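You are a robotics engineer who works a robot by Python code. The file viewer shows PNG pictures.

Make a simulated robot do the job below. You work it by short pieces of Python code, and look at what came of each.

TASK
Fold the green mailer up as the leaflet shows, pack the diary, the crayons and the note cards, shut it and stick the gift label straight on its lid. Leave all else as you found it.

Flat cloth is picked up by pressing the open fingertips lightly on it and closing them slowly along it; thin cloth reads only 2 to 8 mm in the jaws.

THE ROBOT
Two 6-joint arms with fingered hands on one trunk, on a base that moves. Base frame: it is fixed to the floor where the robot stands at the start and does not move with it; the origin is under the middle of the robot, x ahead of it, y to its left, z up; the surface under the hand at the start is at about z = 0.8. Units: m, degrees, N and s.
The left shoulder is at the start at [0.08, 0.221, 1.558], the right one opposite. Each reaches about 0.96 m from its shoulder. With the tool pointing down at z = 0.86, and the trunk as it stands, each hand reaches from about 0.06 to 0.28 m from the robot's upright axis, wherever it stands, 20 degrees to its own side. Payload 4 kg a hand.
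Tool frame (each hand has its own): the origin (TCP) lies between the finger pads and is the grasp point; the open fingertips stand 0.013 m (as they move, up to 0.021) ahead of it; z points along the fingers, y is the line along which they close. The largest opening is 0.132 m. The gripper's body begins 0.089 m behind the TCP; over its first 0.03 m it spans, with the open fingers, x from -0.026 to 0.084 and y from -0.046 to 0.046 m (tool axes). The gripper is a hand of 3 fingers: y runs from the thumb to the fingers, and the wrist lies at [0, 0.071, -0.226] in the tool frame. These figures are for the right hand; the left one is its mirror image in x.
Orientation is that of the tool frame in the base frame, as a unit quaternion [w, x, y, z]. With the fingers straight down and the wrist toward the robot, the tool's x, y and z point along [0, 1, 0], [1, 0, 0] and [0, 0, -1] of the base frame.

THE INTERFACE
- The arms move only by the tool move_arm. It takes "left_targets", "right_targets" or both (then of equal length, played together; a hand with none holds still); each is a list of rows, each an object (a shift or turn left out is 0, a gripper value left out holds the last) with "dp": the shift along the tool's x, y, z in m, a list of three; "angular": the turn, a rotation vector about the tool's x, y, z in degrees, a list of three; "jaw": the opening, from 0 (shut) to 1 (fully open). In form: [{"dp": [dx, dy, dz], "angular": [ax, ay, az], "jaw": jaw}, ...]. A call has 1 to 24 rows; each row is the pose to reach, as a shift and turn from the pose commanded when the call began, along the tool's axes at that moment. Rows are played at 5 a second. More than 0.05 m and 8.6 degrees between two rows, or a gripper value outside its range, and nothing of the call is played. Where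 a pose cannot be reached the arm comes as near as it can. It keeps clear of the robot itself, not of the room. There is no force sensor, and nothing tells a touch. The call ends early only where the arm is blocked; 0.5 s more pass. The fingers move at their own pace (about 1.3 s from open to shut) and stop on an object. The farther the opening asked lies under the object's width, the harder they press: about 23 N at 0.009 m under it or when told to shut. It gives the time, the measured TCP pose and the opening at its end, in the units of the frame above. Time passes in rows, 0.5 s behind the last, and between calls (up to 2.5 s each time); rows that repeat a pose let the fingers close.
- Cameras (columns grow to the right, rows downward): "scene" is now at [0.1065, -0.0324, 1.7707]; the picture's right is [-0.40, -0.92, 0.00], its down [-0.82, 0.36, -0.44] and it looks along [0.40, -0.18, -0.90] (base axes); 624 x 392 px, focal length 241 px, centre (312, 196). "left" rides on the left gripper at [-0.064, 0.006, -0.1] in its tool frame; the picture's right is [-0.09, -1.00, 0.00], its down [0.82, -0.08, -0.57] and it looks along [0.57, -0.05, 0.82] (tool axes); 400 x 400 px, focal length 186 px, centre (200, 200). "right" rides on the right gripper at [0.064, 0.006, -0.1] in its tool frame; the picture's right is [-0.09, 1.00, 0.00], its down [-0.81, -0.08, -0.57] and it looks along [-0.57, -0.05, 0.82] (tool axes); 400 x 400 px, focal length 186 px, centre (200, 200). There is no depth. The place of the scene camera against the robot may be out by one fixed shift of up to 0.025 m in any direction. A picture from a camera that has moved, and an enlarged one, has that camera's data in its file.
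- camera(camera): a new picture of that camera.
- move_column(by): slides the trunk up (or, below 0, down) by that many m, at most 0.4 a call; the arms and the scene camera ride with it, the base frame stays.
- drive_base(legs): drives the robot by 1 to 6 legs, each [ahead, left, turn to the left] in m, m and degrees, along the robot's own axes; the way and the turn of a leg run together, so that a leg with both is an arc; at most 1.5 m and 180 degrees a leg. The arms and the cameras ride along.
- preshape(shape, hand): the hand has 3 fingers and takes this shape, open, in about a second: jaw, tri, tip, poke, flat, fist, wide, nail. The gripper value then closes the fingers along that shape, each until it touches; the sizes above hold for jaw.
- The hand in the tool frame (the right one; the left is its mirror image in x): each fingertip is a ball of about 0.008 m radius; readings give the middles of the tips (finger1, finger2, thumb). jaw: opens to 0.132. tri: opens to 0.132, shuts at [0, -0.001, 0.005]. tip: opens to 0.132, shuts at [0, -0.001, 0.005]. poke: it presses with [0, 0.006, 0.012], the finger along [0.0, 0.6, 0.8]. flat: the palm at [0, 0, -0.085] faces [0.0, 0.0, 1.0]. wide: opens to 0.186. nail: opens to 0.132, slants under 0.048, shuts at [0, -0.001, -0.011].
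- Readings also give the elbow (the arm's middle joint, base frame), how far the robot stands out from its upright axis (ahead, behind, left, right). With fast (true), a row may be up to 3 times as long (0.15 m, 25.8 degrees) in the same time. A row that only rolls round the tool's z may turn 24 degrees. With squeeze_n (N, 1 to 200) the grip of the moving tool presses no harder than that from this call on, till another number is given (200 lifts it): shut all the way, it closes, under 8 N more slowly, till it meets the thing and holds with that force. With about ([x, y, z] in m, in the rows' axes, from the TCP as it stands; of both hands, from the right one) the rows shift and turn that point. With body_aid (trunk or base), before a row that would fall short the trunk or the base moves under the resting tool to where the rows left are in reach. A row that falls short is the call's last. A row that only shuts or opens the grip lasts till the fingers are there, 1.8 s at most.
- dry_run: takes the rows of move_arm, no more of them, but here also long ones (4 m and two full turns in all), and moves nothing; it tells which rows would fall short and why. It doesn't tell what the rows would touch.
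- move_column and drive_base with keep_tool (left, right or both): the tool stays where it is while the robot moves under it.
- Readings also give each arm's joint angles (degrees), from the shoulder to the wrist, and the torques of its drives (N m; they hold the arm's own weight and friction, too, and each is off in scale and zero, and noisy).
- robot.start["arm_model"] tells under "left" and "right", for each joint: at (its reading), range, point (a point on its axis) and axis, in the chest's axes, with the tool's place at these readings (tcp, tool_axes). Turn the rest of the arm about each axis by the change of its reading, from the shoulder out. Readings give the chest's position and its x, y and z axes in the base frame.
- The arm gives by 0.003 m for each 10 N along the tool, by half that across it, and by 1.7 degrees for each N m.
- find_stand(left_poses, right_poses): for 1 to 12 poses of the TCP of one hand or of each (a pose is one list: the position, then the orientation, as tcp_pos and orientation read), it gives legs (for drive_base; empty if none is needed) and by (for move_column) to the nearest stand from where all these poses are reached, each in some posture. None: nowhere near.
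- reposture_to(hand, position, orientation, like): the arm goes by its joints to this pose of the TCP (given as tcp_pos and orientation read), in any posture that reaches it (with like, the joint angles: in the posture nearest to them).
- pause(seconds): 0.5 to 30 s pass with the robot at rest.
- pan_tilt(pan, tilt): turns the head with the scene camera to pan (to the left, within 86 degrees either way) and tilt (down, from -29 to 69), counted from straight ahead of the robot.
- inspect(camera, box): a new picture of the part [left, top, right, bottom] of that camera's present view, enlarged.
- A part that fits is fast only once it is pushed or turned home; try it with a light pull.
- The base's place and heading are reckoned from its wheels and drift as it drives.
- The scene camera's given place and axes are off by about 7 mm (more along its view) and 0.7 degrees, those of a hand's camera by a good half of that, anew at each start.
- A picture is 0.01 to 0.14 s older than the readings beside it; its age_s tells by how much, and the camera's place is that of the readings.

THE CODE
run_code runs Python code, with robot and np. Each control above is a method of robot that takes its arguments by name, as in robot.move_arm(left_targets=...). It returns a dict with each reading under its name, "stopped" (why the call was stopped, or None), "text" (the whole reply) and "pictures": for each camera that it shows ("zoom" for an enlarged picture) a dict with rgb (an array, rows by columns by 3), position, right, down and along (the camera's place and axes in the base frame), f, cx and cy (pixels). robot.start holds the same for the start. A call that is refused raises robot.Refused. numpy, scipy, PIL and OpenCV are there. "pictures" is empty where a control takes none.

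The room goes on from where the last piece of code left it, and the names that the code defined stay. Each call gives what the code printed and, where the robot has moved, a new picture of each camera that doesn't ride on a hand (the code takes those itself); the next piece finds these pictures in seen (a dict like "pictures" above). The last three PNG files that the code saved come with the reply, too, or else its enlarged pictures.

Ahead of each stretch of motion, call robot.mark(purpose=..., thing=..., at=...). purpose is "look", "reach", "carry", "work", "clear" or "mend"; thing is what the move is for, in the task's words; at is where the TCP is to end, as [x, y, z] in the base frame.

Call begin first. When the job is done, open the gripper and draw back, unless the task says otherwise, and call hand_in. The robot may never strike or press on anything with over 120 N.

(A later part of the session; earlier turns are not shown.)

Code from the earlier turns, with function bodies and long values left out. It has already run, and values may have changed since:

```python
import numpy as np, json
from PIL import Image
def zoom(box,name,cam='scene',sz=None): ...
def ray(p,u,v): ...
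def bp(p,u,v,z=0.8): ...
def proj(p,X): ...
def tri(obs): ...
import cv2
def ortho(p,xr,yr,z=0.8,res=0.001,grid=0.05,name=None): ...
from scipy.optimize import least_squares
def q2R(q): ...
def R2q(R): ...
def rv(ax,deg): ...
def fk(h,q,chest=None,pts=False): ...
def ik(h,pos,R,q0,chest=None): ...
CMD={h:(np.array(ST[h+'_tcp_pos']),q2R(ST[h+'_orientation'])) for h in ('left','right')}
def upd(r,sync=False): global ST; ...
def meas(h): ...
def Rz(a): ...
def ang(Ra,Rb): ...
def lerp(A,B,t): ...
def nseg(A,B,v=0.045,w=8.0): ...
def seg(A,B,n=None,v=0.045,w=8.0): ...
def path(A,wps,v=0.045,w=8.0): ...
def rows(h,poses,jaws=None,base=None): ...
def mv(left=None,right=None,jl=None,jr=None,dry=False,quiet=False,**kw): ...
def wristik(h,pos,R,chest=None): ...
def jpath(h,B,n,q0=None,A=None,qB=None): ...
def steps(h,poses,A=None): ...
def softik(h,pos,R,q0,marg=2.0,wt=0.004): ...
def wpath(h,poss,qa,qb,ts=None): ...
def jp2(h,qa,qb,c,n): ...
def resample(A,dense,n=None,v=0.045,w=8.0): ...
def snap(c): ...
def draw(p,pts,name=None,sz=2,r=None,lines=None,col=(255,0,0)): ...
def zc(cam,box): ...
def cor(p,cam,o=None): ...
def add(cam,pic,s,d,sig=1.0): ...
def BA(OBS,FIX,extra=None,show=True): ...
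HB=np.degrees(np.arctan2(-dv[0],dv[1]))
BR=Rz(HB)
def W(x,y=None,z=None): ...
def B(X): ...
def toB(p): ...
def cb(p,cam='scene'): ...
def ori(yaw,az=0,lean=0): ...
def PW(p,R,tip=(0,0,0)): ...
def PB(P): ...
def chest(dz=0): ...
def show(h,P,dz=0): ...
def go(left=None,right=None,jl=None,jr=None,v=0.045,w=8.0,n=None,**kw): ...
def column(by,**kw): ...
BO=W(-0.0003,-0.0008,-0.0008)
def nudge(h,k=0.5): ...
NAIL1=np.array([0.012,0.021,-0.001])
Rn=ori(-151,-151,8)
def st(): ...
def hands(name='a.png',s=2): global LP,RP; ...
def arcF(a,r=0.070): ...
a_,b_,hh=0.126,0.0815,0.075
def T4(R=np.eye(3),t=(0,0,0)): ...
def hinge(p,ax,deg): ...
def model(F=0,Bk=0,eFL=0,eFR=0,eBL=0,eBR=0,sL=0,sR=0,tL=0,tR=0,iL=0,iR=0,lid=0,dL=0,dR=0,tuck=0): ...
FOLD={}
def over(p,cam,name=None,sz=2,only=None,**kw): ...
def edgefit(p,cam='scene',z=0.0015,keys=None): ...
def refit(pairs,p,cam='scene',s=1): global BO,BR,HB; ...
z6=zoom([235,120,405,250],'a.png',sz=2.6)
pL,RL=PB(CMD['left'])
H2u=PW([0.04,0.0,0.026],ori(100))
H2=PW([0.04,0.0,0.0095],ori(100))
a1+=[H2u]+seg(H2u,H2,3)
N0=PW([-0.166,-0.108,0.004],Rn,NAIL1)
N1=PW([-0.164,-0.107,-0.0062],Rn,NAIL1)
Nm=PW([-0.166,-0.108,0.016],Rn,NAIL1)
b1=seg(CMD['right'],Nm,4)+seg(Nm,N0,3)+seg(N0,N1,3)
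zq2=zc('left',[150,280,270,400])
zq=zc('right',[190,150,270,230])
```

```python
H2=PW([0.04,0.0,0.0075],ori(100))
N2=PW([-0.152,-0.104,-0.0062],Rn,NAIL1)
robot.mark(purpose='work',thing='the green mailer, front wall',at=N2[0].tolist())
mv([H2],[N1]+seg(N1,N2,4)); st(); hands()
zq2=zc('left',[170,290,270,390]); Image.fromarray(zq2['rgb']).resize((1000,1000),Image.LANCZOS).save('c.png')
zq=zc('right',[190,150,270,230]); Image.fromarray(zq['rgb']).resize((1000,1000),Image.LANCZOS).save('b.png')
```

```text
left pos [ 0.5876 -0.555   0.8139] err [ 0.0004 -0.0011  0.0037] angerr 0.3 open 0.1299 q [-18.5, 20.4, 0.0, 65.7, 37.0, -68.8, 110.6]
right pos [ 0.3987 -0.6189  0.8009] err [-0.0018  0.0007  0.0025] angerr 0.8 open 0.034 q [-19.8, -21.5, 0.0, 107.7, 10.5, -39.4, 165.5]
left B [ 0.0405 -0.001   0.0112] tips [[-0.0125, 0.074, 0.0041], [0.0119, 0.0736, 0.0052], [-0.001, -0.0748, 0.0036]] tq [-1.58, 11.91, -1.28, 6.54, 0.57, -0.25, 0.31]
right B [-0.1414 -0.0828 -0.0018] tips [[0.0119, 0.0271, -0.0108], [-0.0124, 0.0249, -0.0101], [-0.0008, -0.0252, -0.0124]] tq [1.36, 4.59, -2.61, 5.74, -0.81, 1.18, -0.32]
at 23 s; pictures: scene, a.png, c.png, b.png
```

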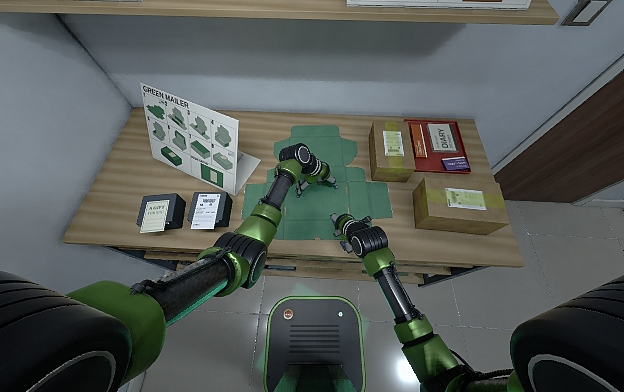

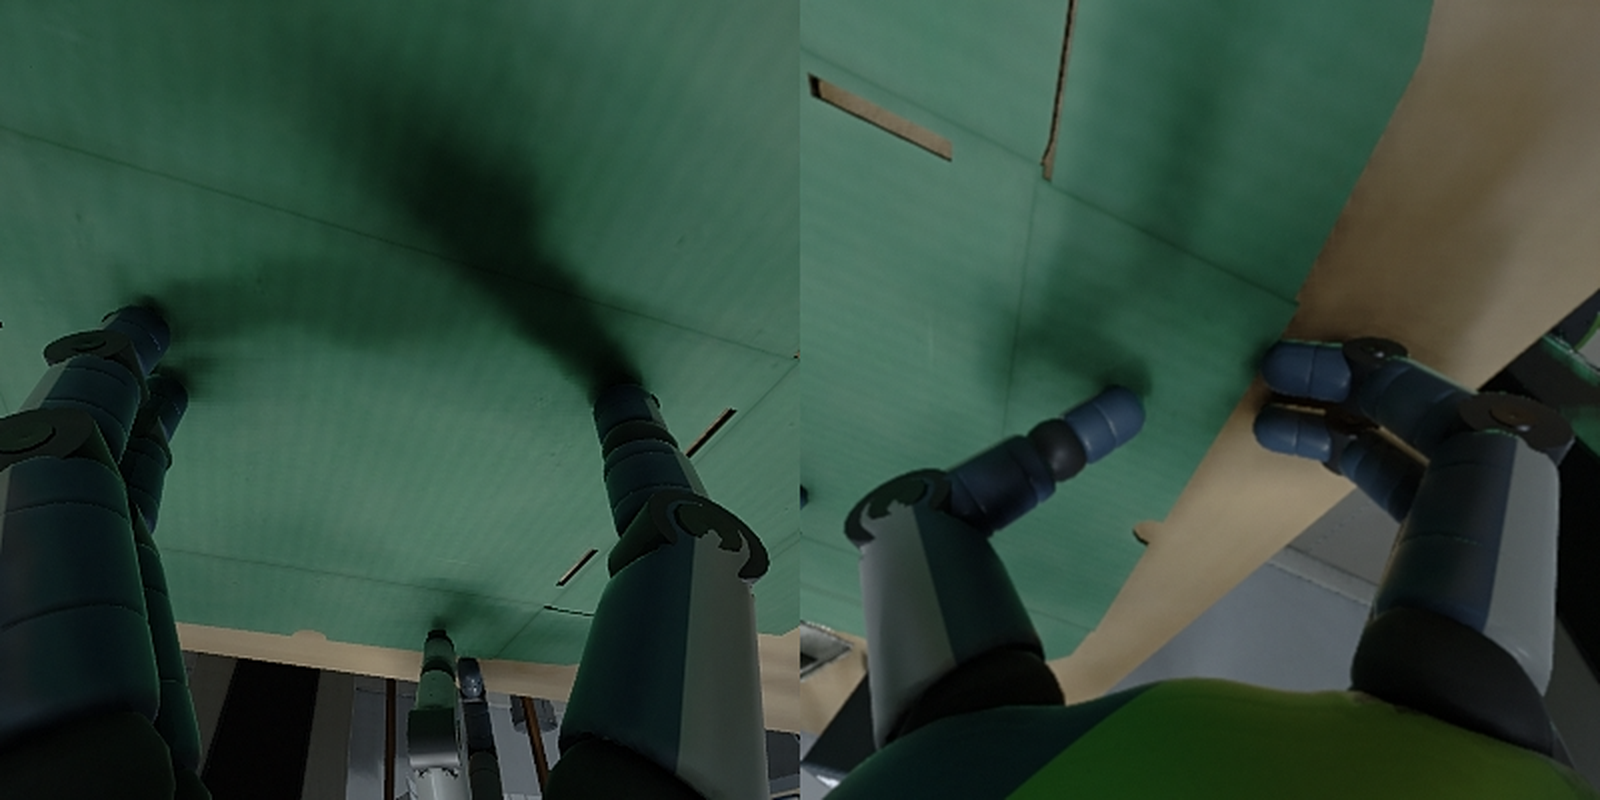

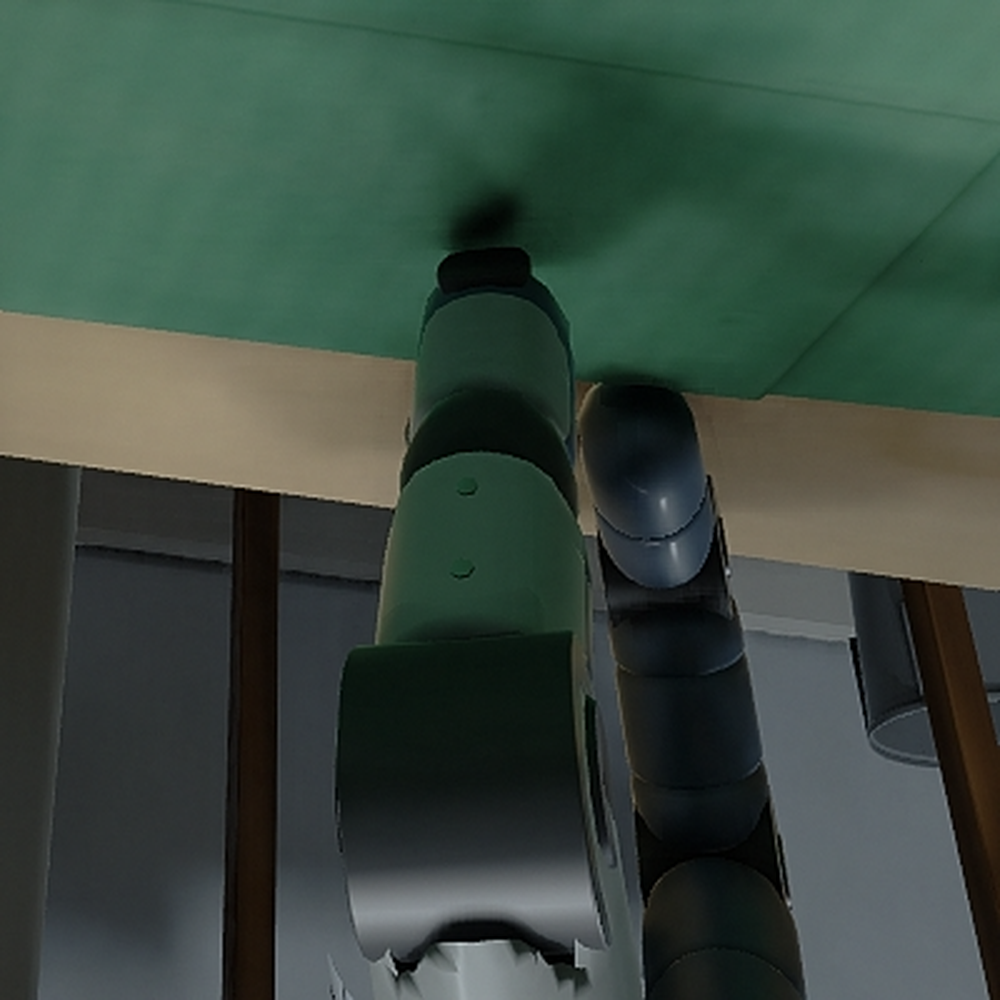

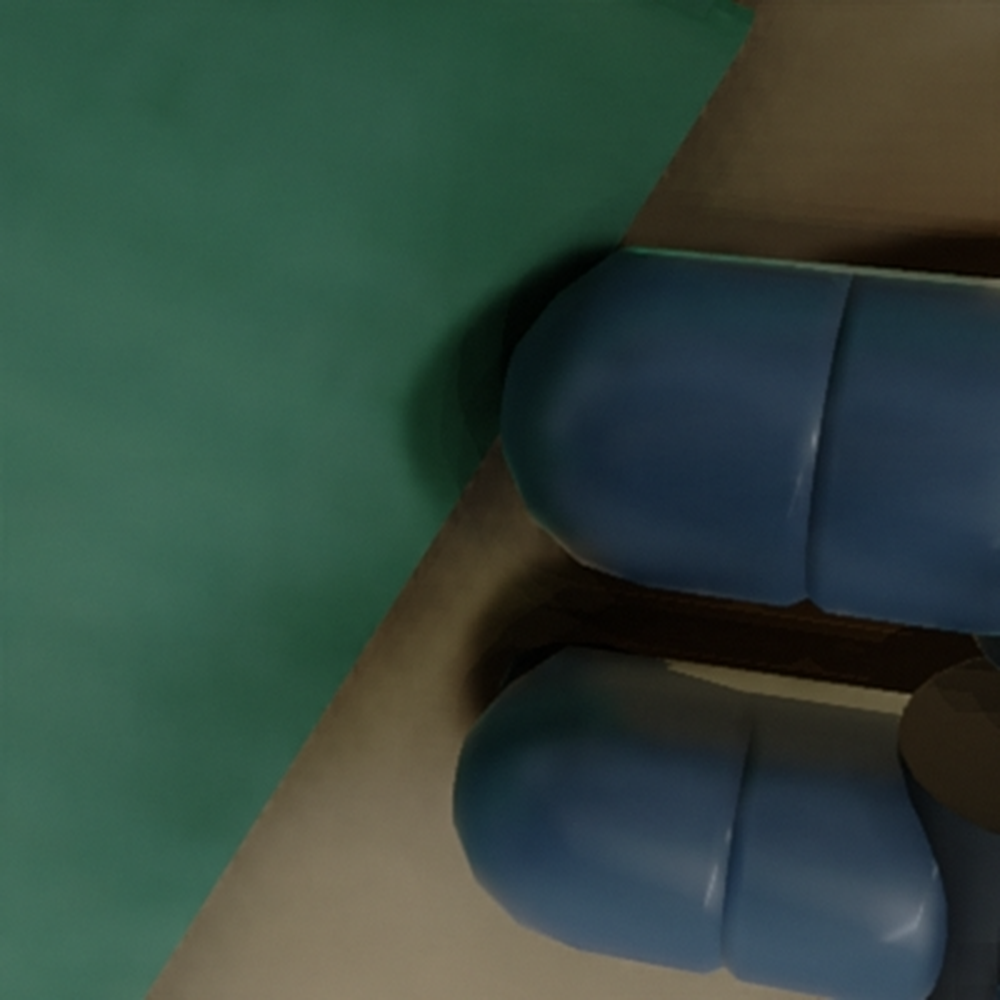

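```python
def arcF(a,r=0.0705): 
    a=np.radians(a); return PW([-0.0815-r*np.cos(a),-0.104,-0.003+r*np.sin(a)],Rn,NAIL1)
robot.mark(purpose='work',thing='the green mailer, front wall',at=arcF(14)[0].tolist())
mv(None,[arcF(a) for a in (0,2,5,9,14)]); st(); hands()
zq2=zc('left',[170,290,270,390]); Image.fromarray(zq2['rgb']).resize((1000,1000),Image.LANCZOS).save('c.png')
zq=zc('right',[190,150,270,230]); Image.fromarray(zq['rgb']).resize((1000,1000),Image.LANCZOS).save('b.png')
```

```text
right pos [ 0.3998 -0.6217  0.8157] err [-0.0028 -0.0019 -0.003 ] angerr 0.4 open 0.0326 q [-19.3, -21.9, 0.0, 110.5, 10.8, -41.7, 165.2]
left B [ 0.042  -0.002   0.0127] tips [[-0.0125, 0.074, 0.0041], [0.0119, 0.0736, 0.0052], [0.0, -0.0752, 0.004]] tq [-1.79, 10.35, -1.13, 5.48, 0.6, -0.67, 0.45]
right B [-0.14   -0.0855  0.013 ] tips [[0.0125, 0.0259, -0.0094], [-0.0119, 0.0242, -0.0105], [-0.0008, -0.0252, -0.0124]] tq [1.03, 7.21, -2.7, 11.71, 0.08, 1.81, -0.12]
at 25 s; pictures: scene, a.png, c.png, b.png
```

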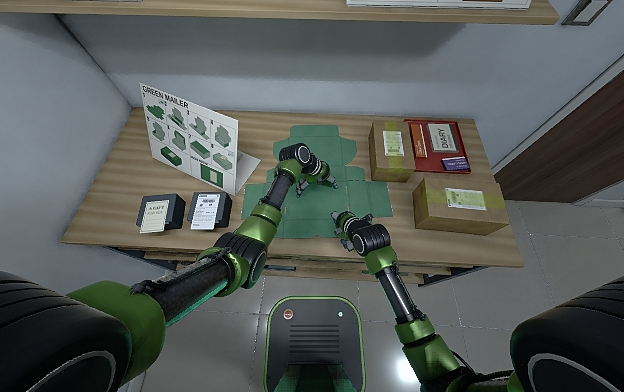

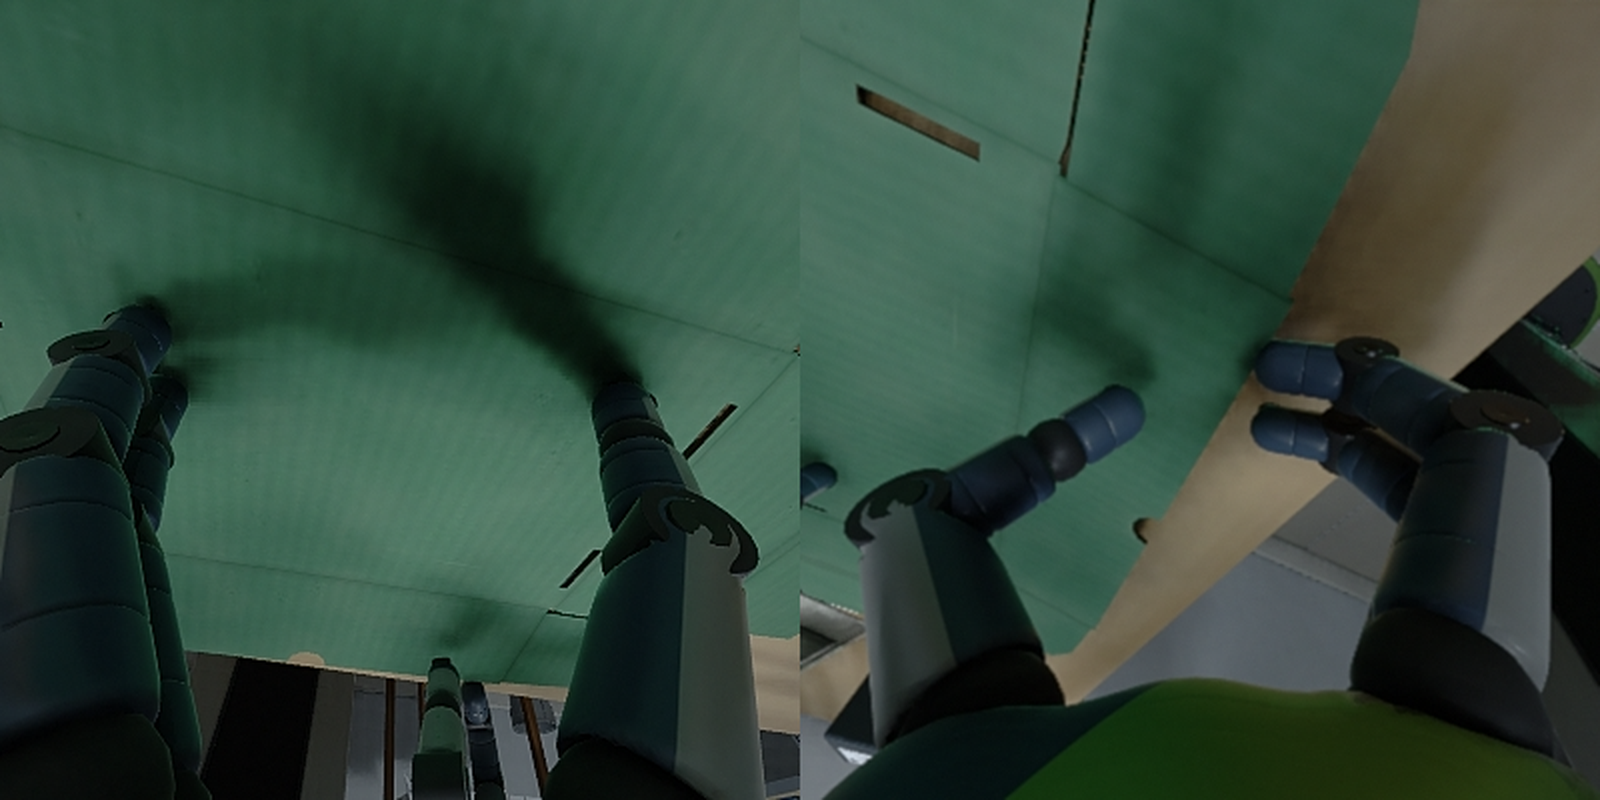

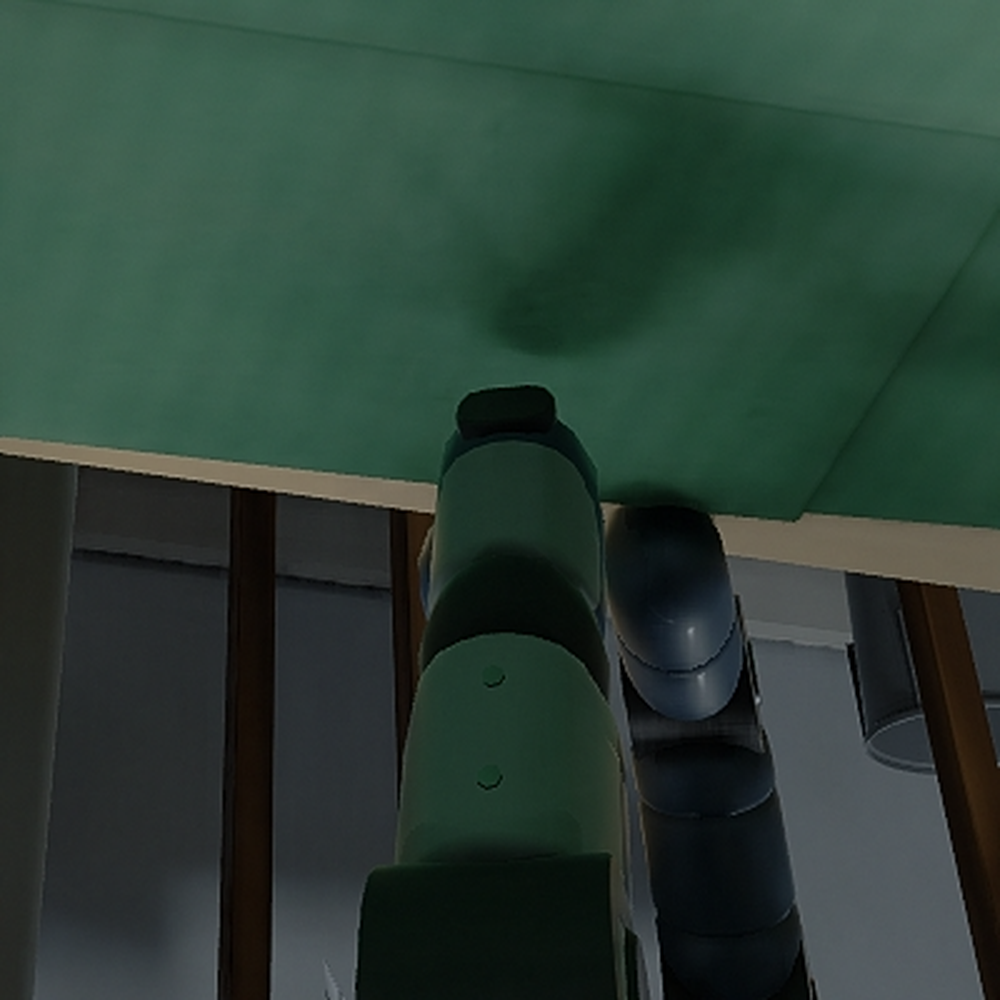

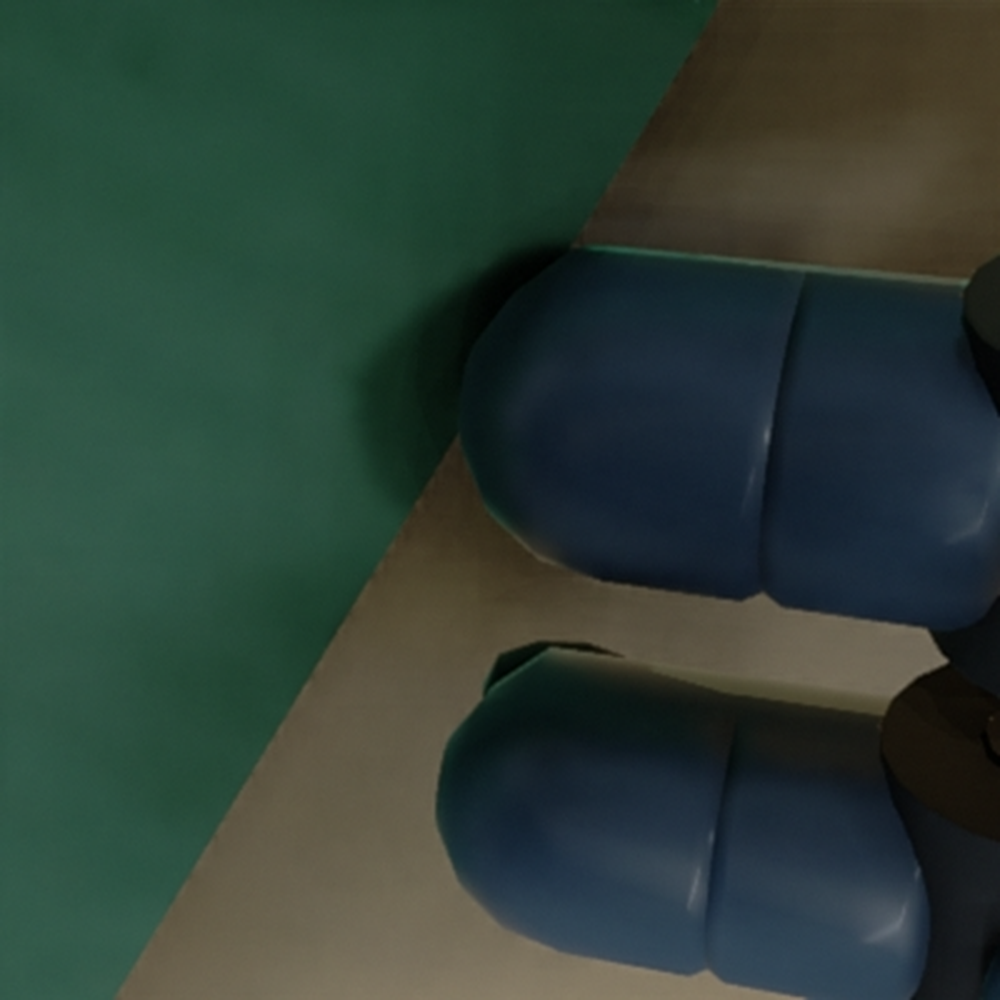

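```python
BO[2]=0.8010
Image.fromarray(np.hstack([over(LP,'left',sz=2.4,F=10),over(RP,'right',sz=2.4,F=10)])).save('a.png')
z6=zoom([235,120,405,250],'b.png',sz=2.6); over(z6,'scene','b.png',sz=2.6,F=10);
```

```text
at 25 s; pictures: a.png, b.png
```

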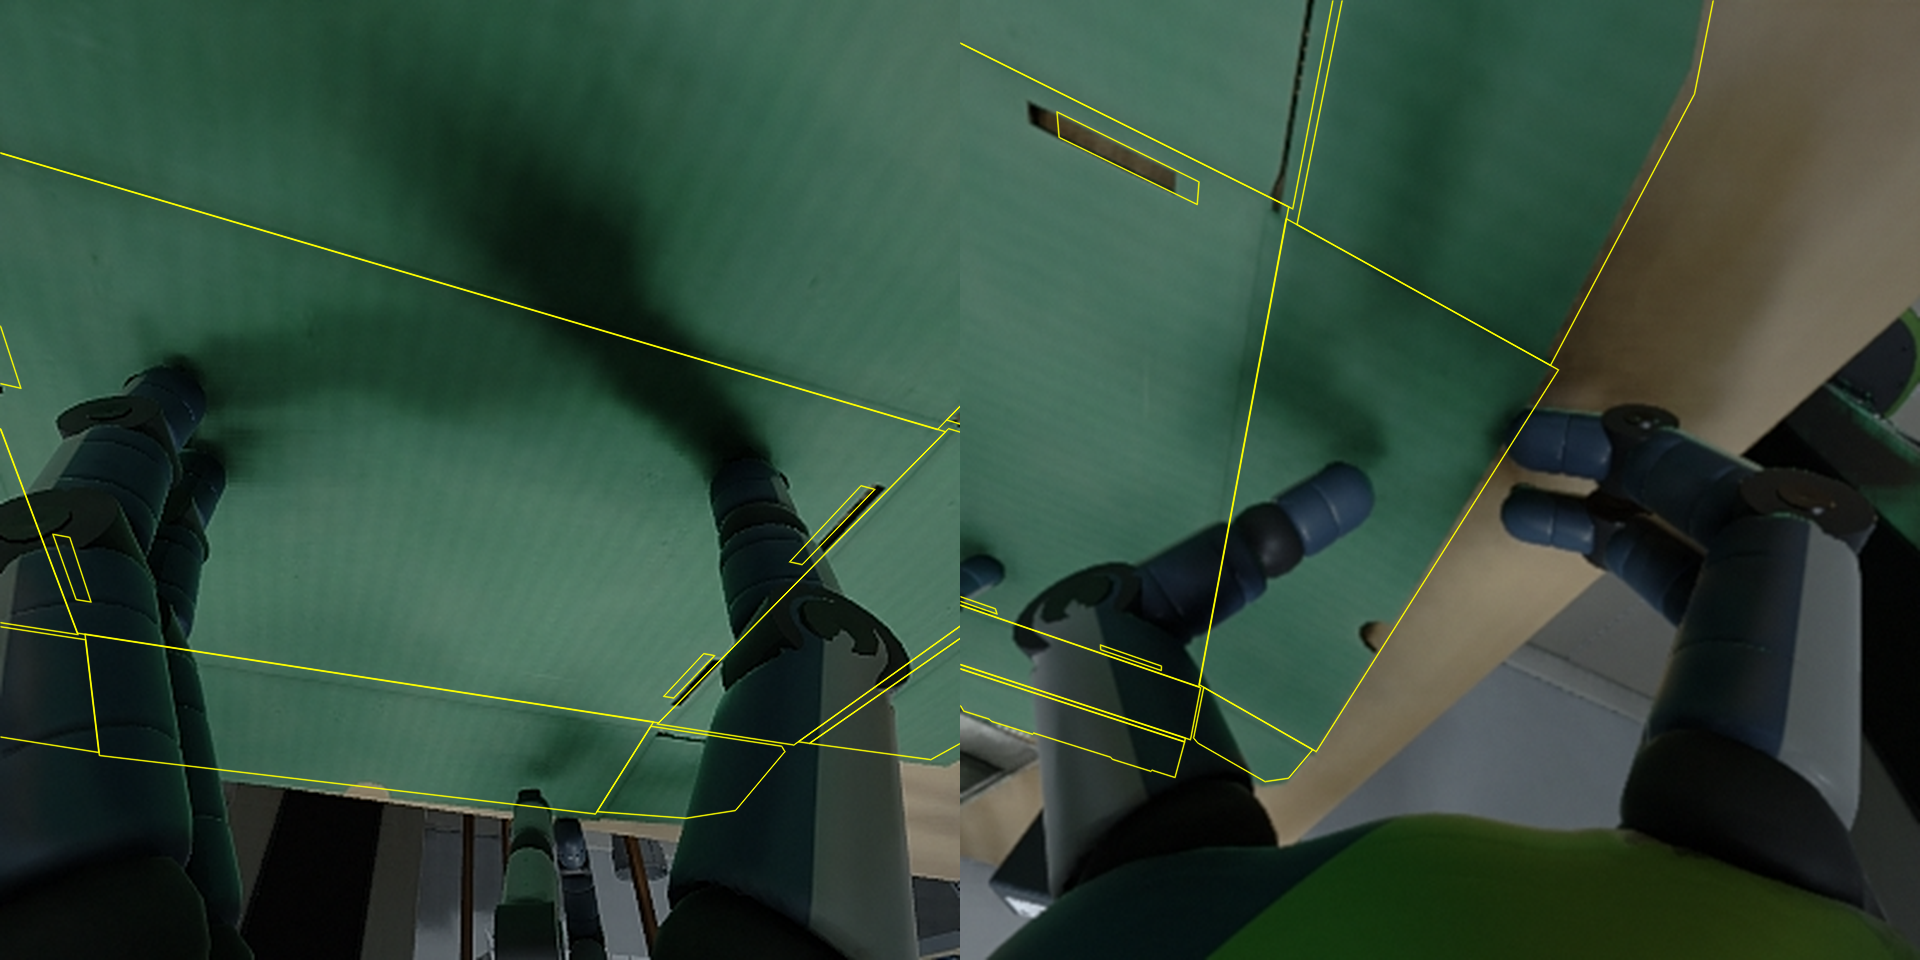

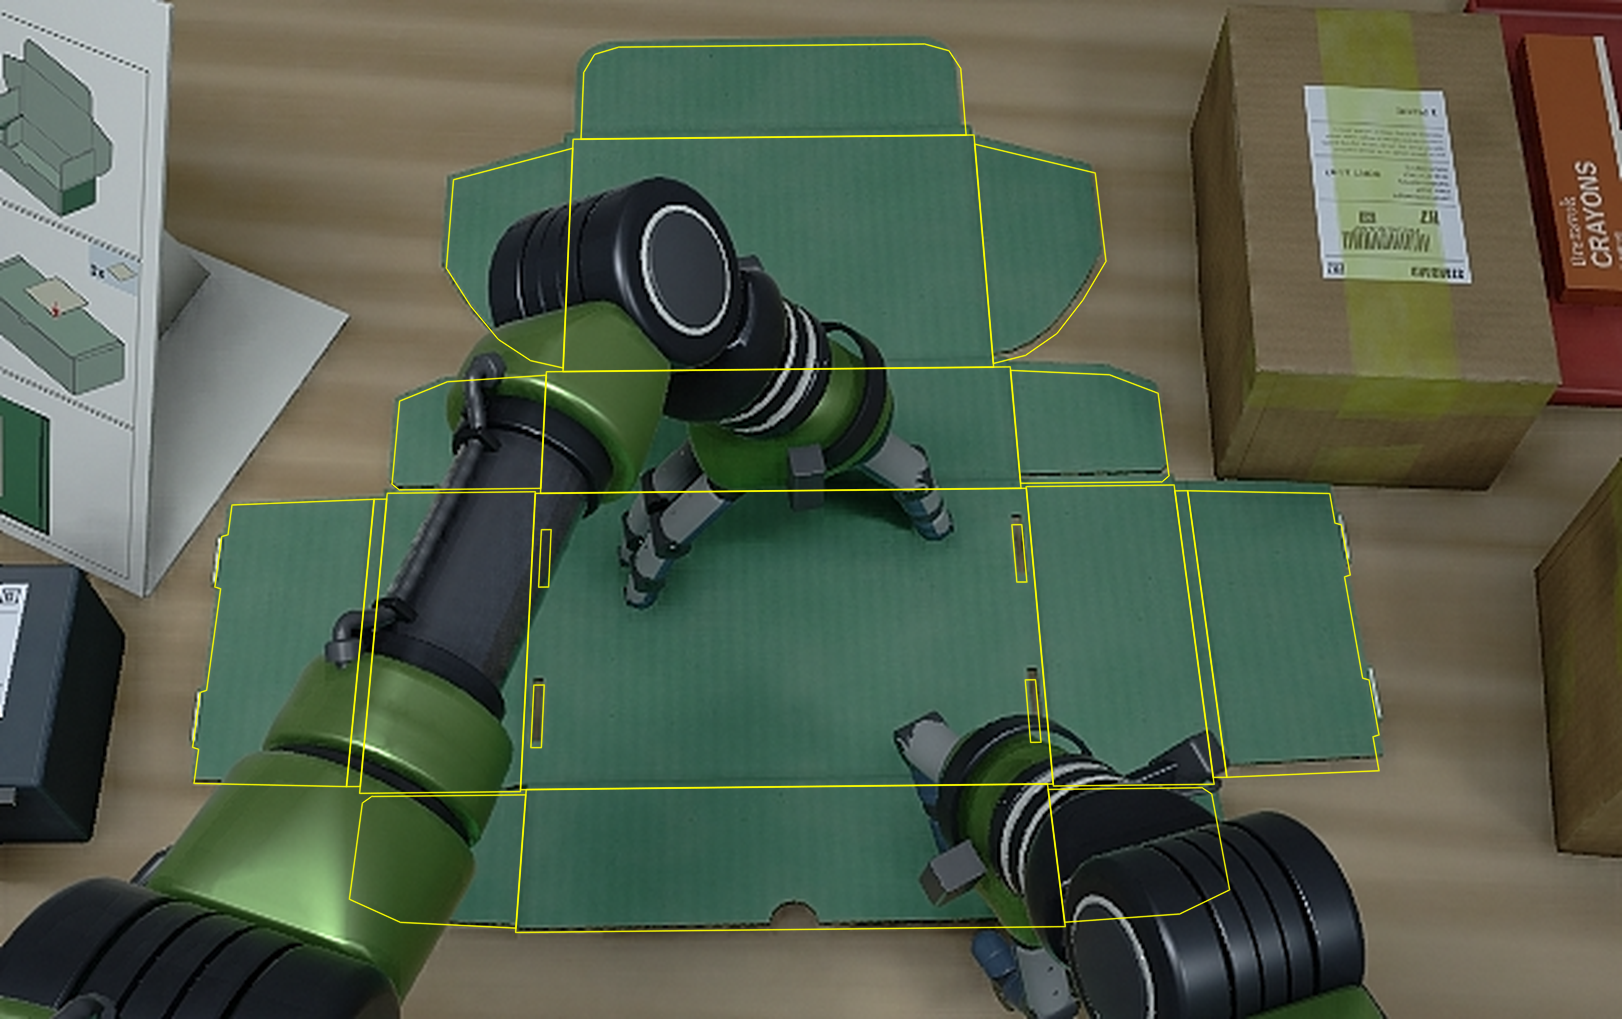

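```python
def arcF(a,r=0.070,rot=0): 
    t=np.radians(a); return PW([-0.079-r*np.cos(t),-0.104,0.003+r*np.sin(t)],rv([0,1,0],rot)@Rn,NAIL1)
H2=(CMD['left'][0]+[0,0,-0.002],CMD['left'][1])
pp=[arcF(a,rot=(a-10)*0.5) for a in (13,18,24,30,36,43,50)]
show('right',pp[-1]); show('right',arcF(75,rot=32))
robot.mark(purpose='work',thing='the green mailer, front wall',at=pp[-1][0].tolist())
mv([H2],pp); st(); hands()
zq2=zc('left',[150,260,290,400]); Image.fromarray(zq2['rgb']).resize((1000,1000),Image.LANCZOS).save('c.png')
z6=zoom([265,160,405,250],'b.png',sz=2.2); over(z6,'scene','b.png',sz=2.2,F=50);
```

```text
right [-0.1116 -0.0834  0.0542] [[-13, -6, 106, 16, -73, 167], [-13, -6, 106, -164, 73, -13]]
right [-0.0855 -0.0834  0.0656] [[-11, 5, 95, 19, -85, 169], [-11, 5, 95, -161, 85, -11]]
left pos [ 0.5869 -0.5557  0.8135] err [-0.0003 -0.0018  0.0053] angerr 0.3 open 0.1319 q [-18.5, 20.4, 0.0, 65.9, 37.0, -68.8, 110.5]
right pos [ 0.4273 -0.6241  0.8556] err [-0.001  -0.0018  0.0004] angerr 0.5 open 0.0322 q [-13.5, -6.6, 0.0, 107.1, 15.8, -73.0, 167.6]
left B [ 0.0399 -0.0018  0.0125] tips [[-0.0125, 0.074, 0.0041], [0.0119, 0.0736, 0.0052], [0.0, -0.0752, 0.004]] tq [-1.47, 8.51, -1.59, 3.76, 0.67, -0.43, 0.34]
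right B [-0.1124 -0.0852  0.0546] tips [[0.0118, 0.0233, -0.0113], [-0.0119, 0.0242, -0.0105], [-0.0008, -0.0252, -0.0124]] tq [1.01, 12.56, -2.71, 10.59, 0.55, 1.74, -0.06]
at 27 s; pictures: scene, a.png, c.png, b.png
```

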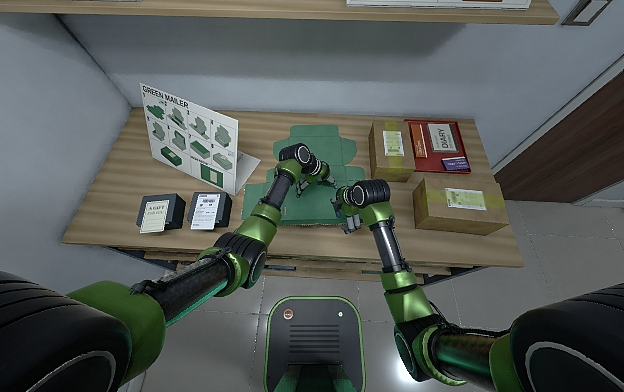

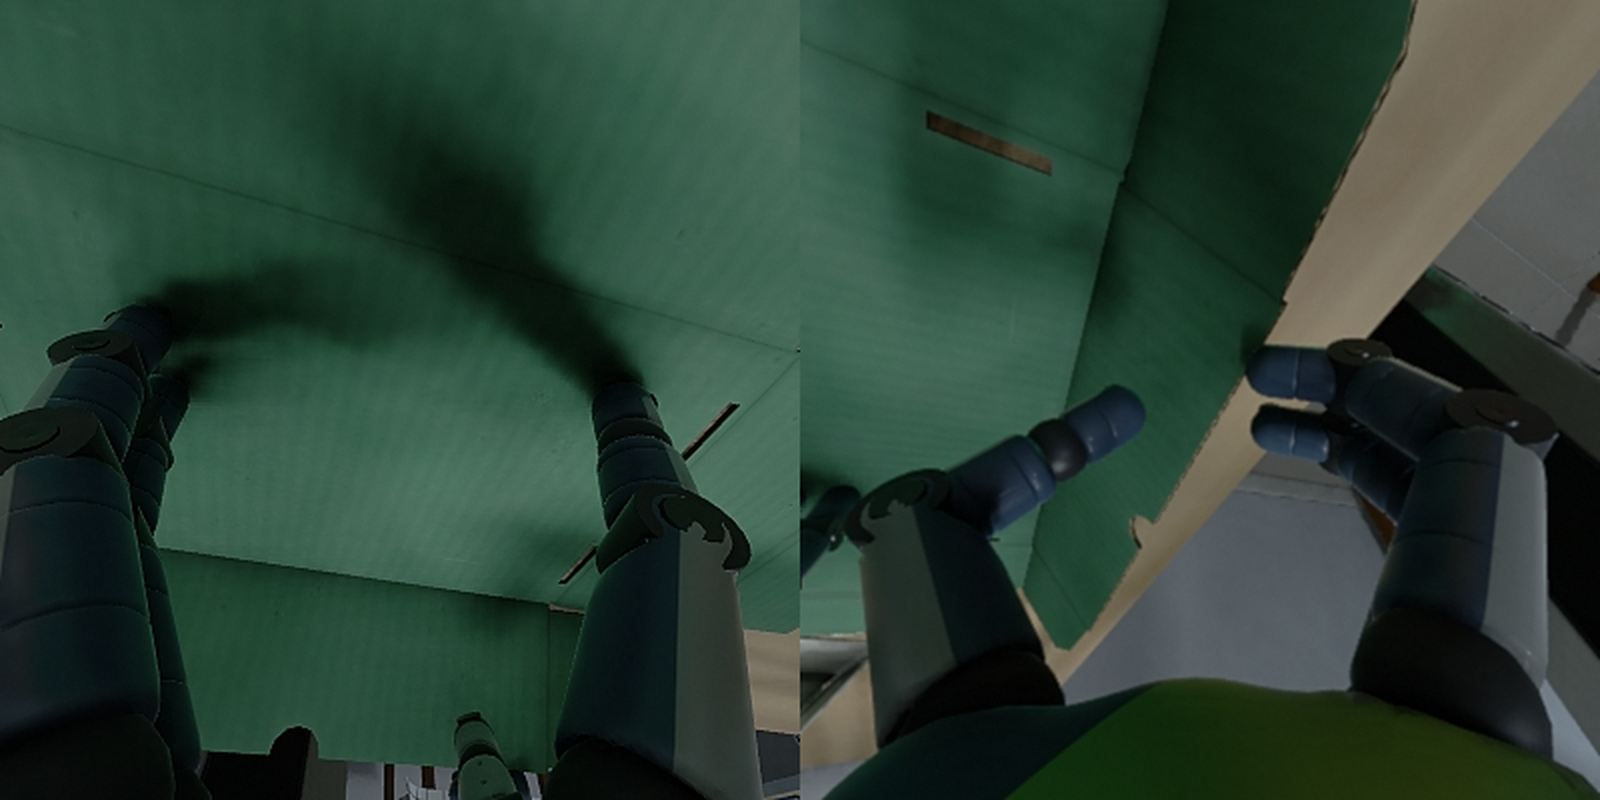

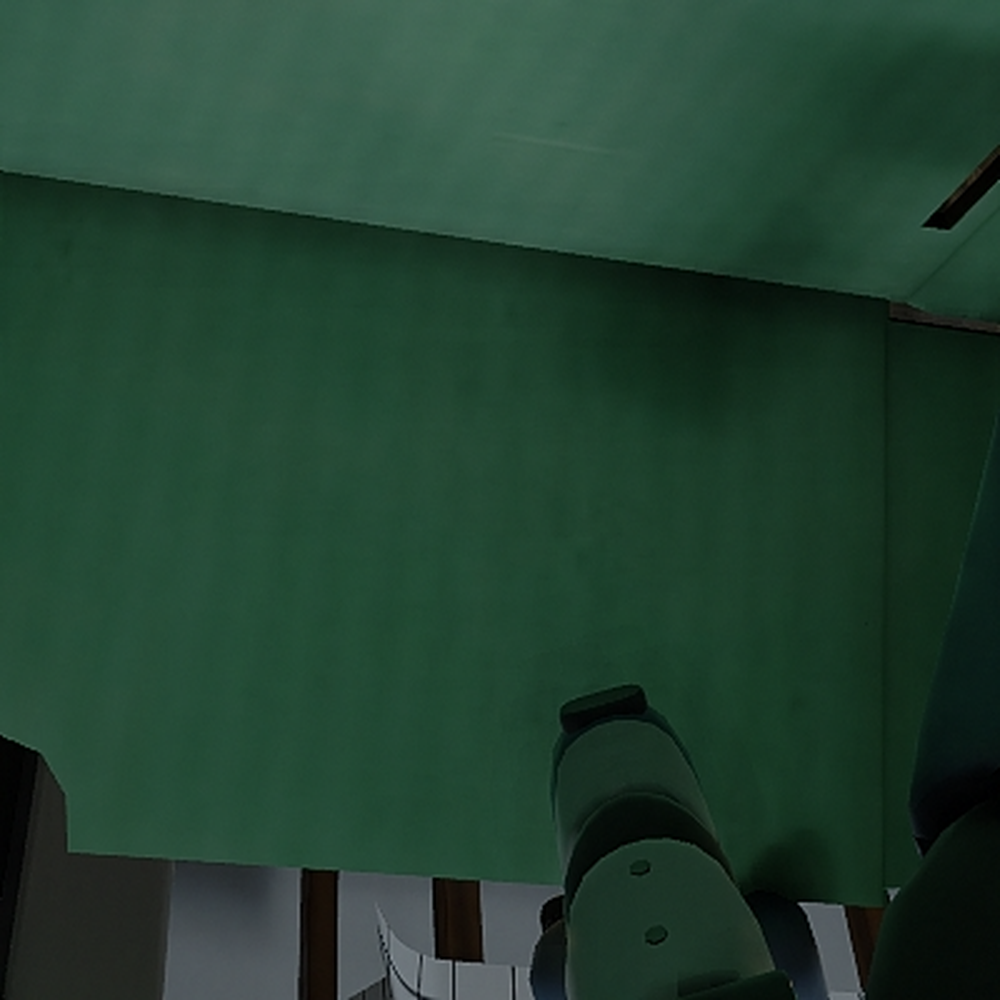

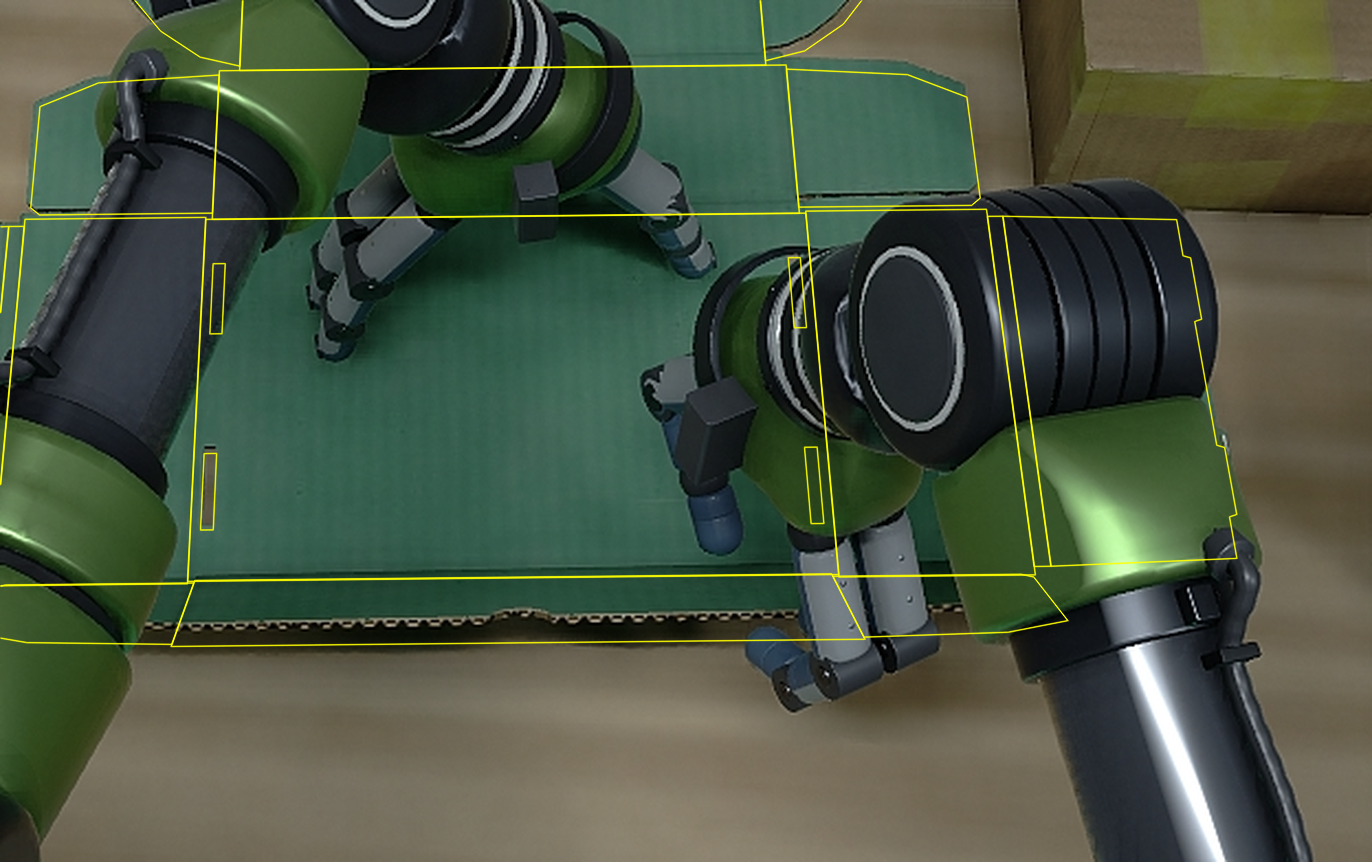

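```python
pp=[arcF(57,0.0695,21),arcF(65,0.069,21),arcF(63,0.074,17),arcF(56,0.081,12),arcF(46,0.086,6),arcF(36,0.089,0)]
robot.mark(purpose='work',thing='the green mailer, front wall',at=pp[-1][0].tolist())
mv(None,pp); st(); hands()
z6=zoom([265,160,405,250],'b.png',sz=2.2); over(z6,'scene','b.png',sz=2.2,F=50)
over(RP,'right','c.png',sz=2.4,F=50);
```

```text
right pos [ 0.4012 -0.6191  0.8576] err [-0.0003  0.0006 -0.0006] angerr 0.4 open 0.0326 q [-19.5, -22.3, 0.0, 117.7, 9.8, -48.0, 166.7]
left B [ 0.04   -0.0018  0.0124] tips [[-0.0125, 0.074, 0.0041], [0.0119, 0.0736, 0.0052], [0.0, -0.0752, 0.004]] tq [-1.79, 8.76, -2.24, 5.21, 0.39, -0.4, 0.19]
right B [-0.1389 -0.0827  0.0566] tips [[0.0123, 0.0242, -0.0111], [-0.0119, 0.0242, -0.0105], [-0.0008, -0.0252, -0.0124]] tq [1.58, 3.18, -2.61, 9.26, -0.15, 0.46, -0.04]
at 30 s; pictures: scene, a.png, b.png, c.png
```

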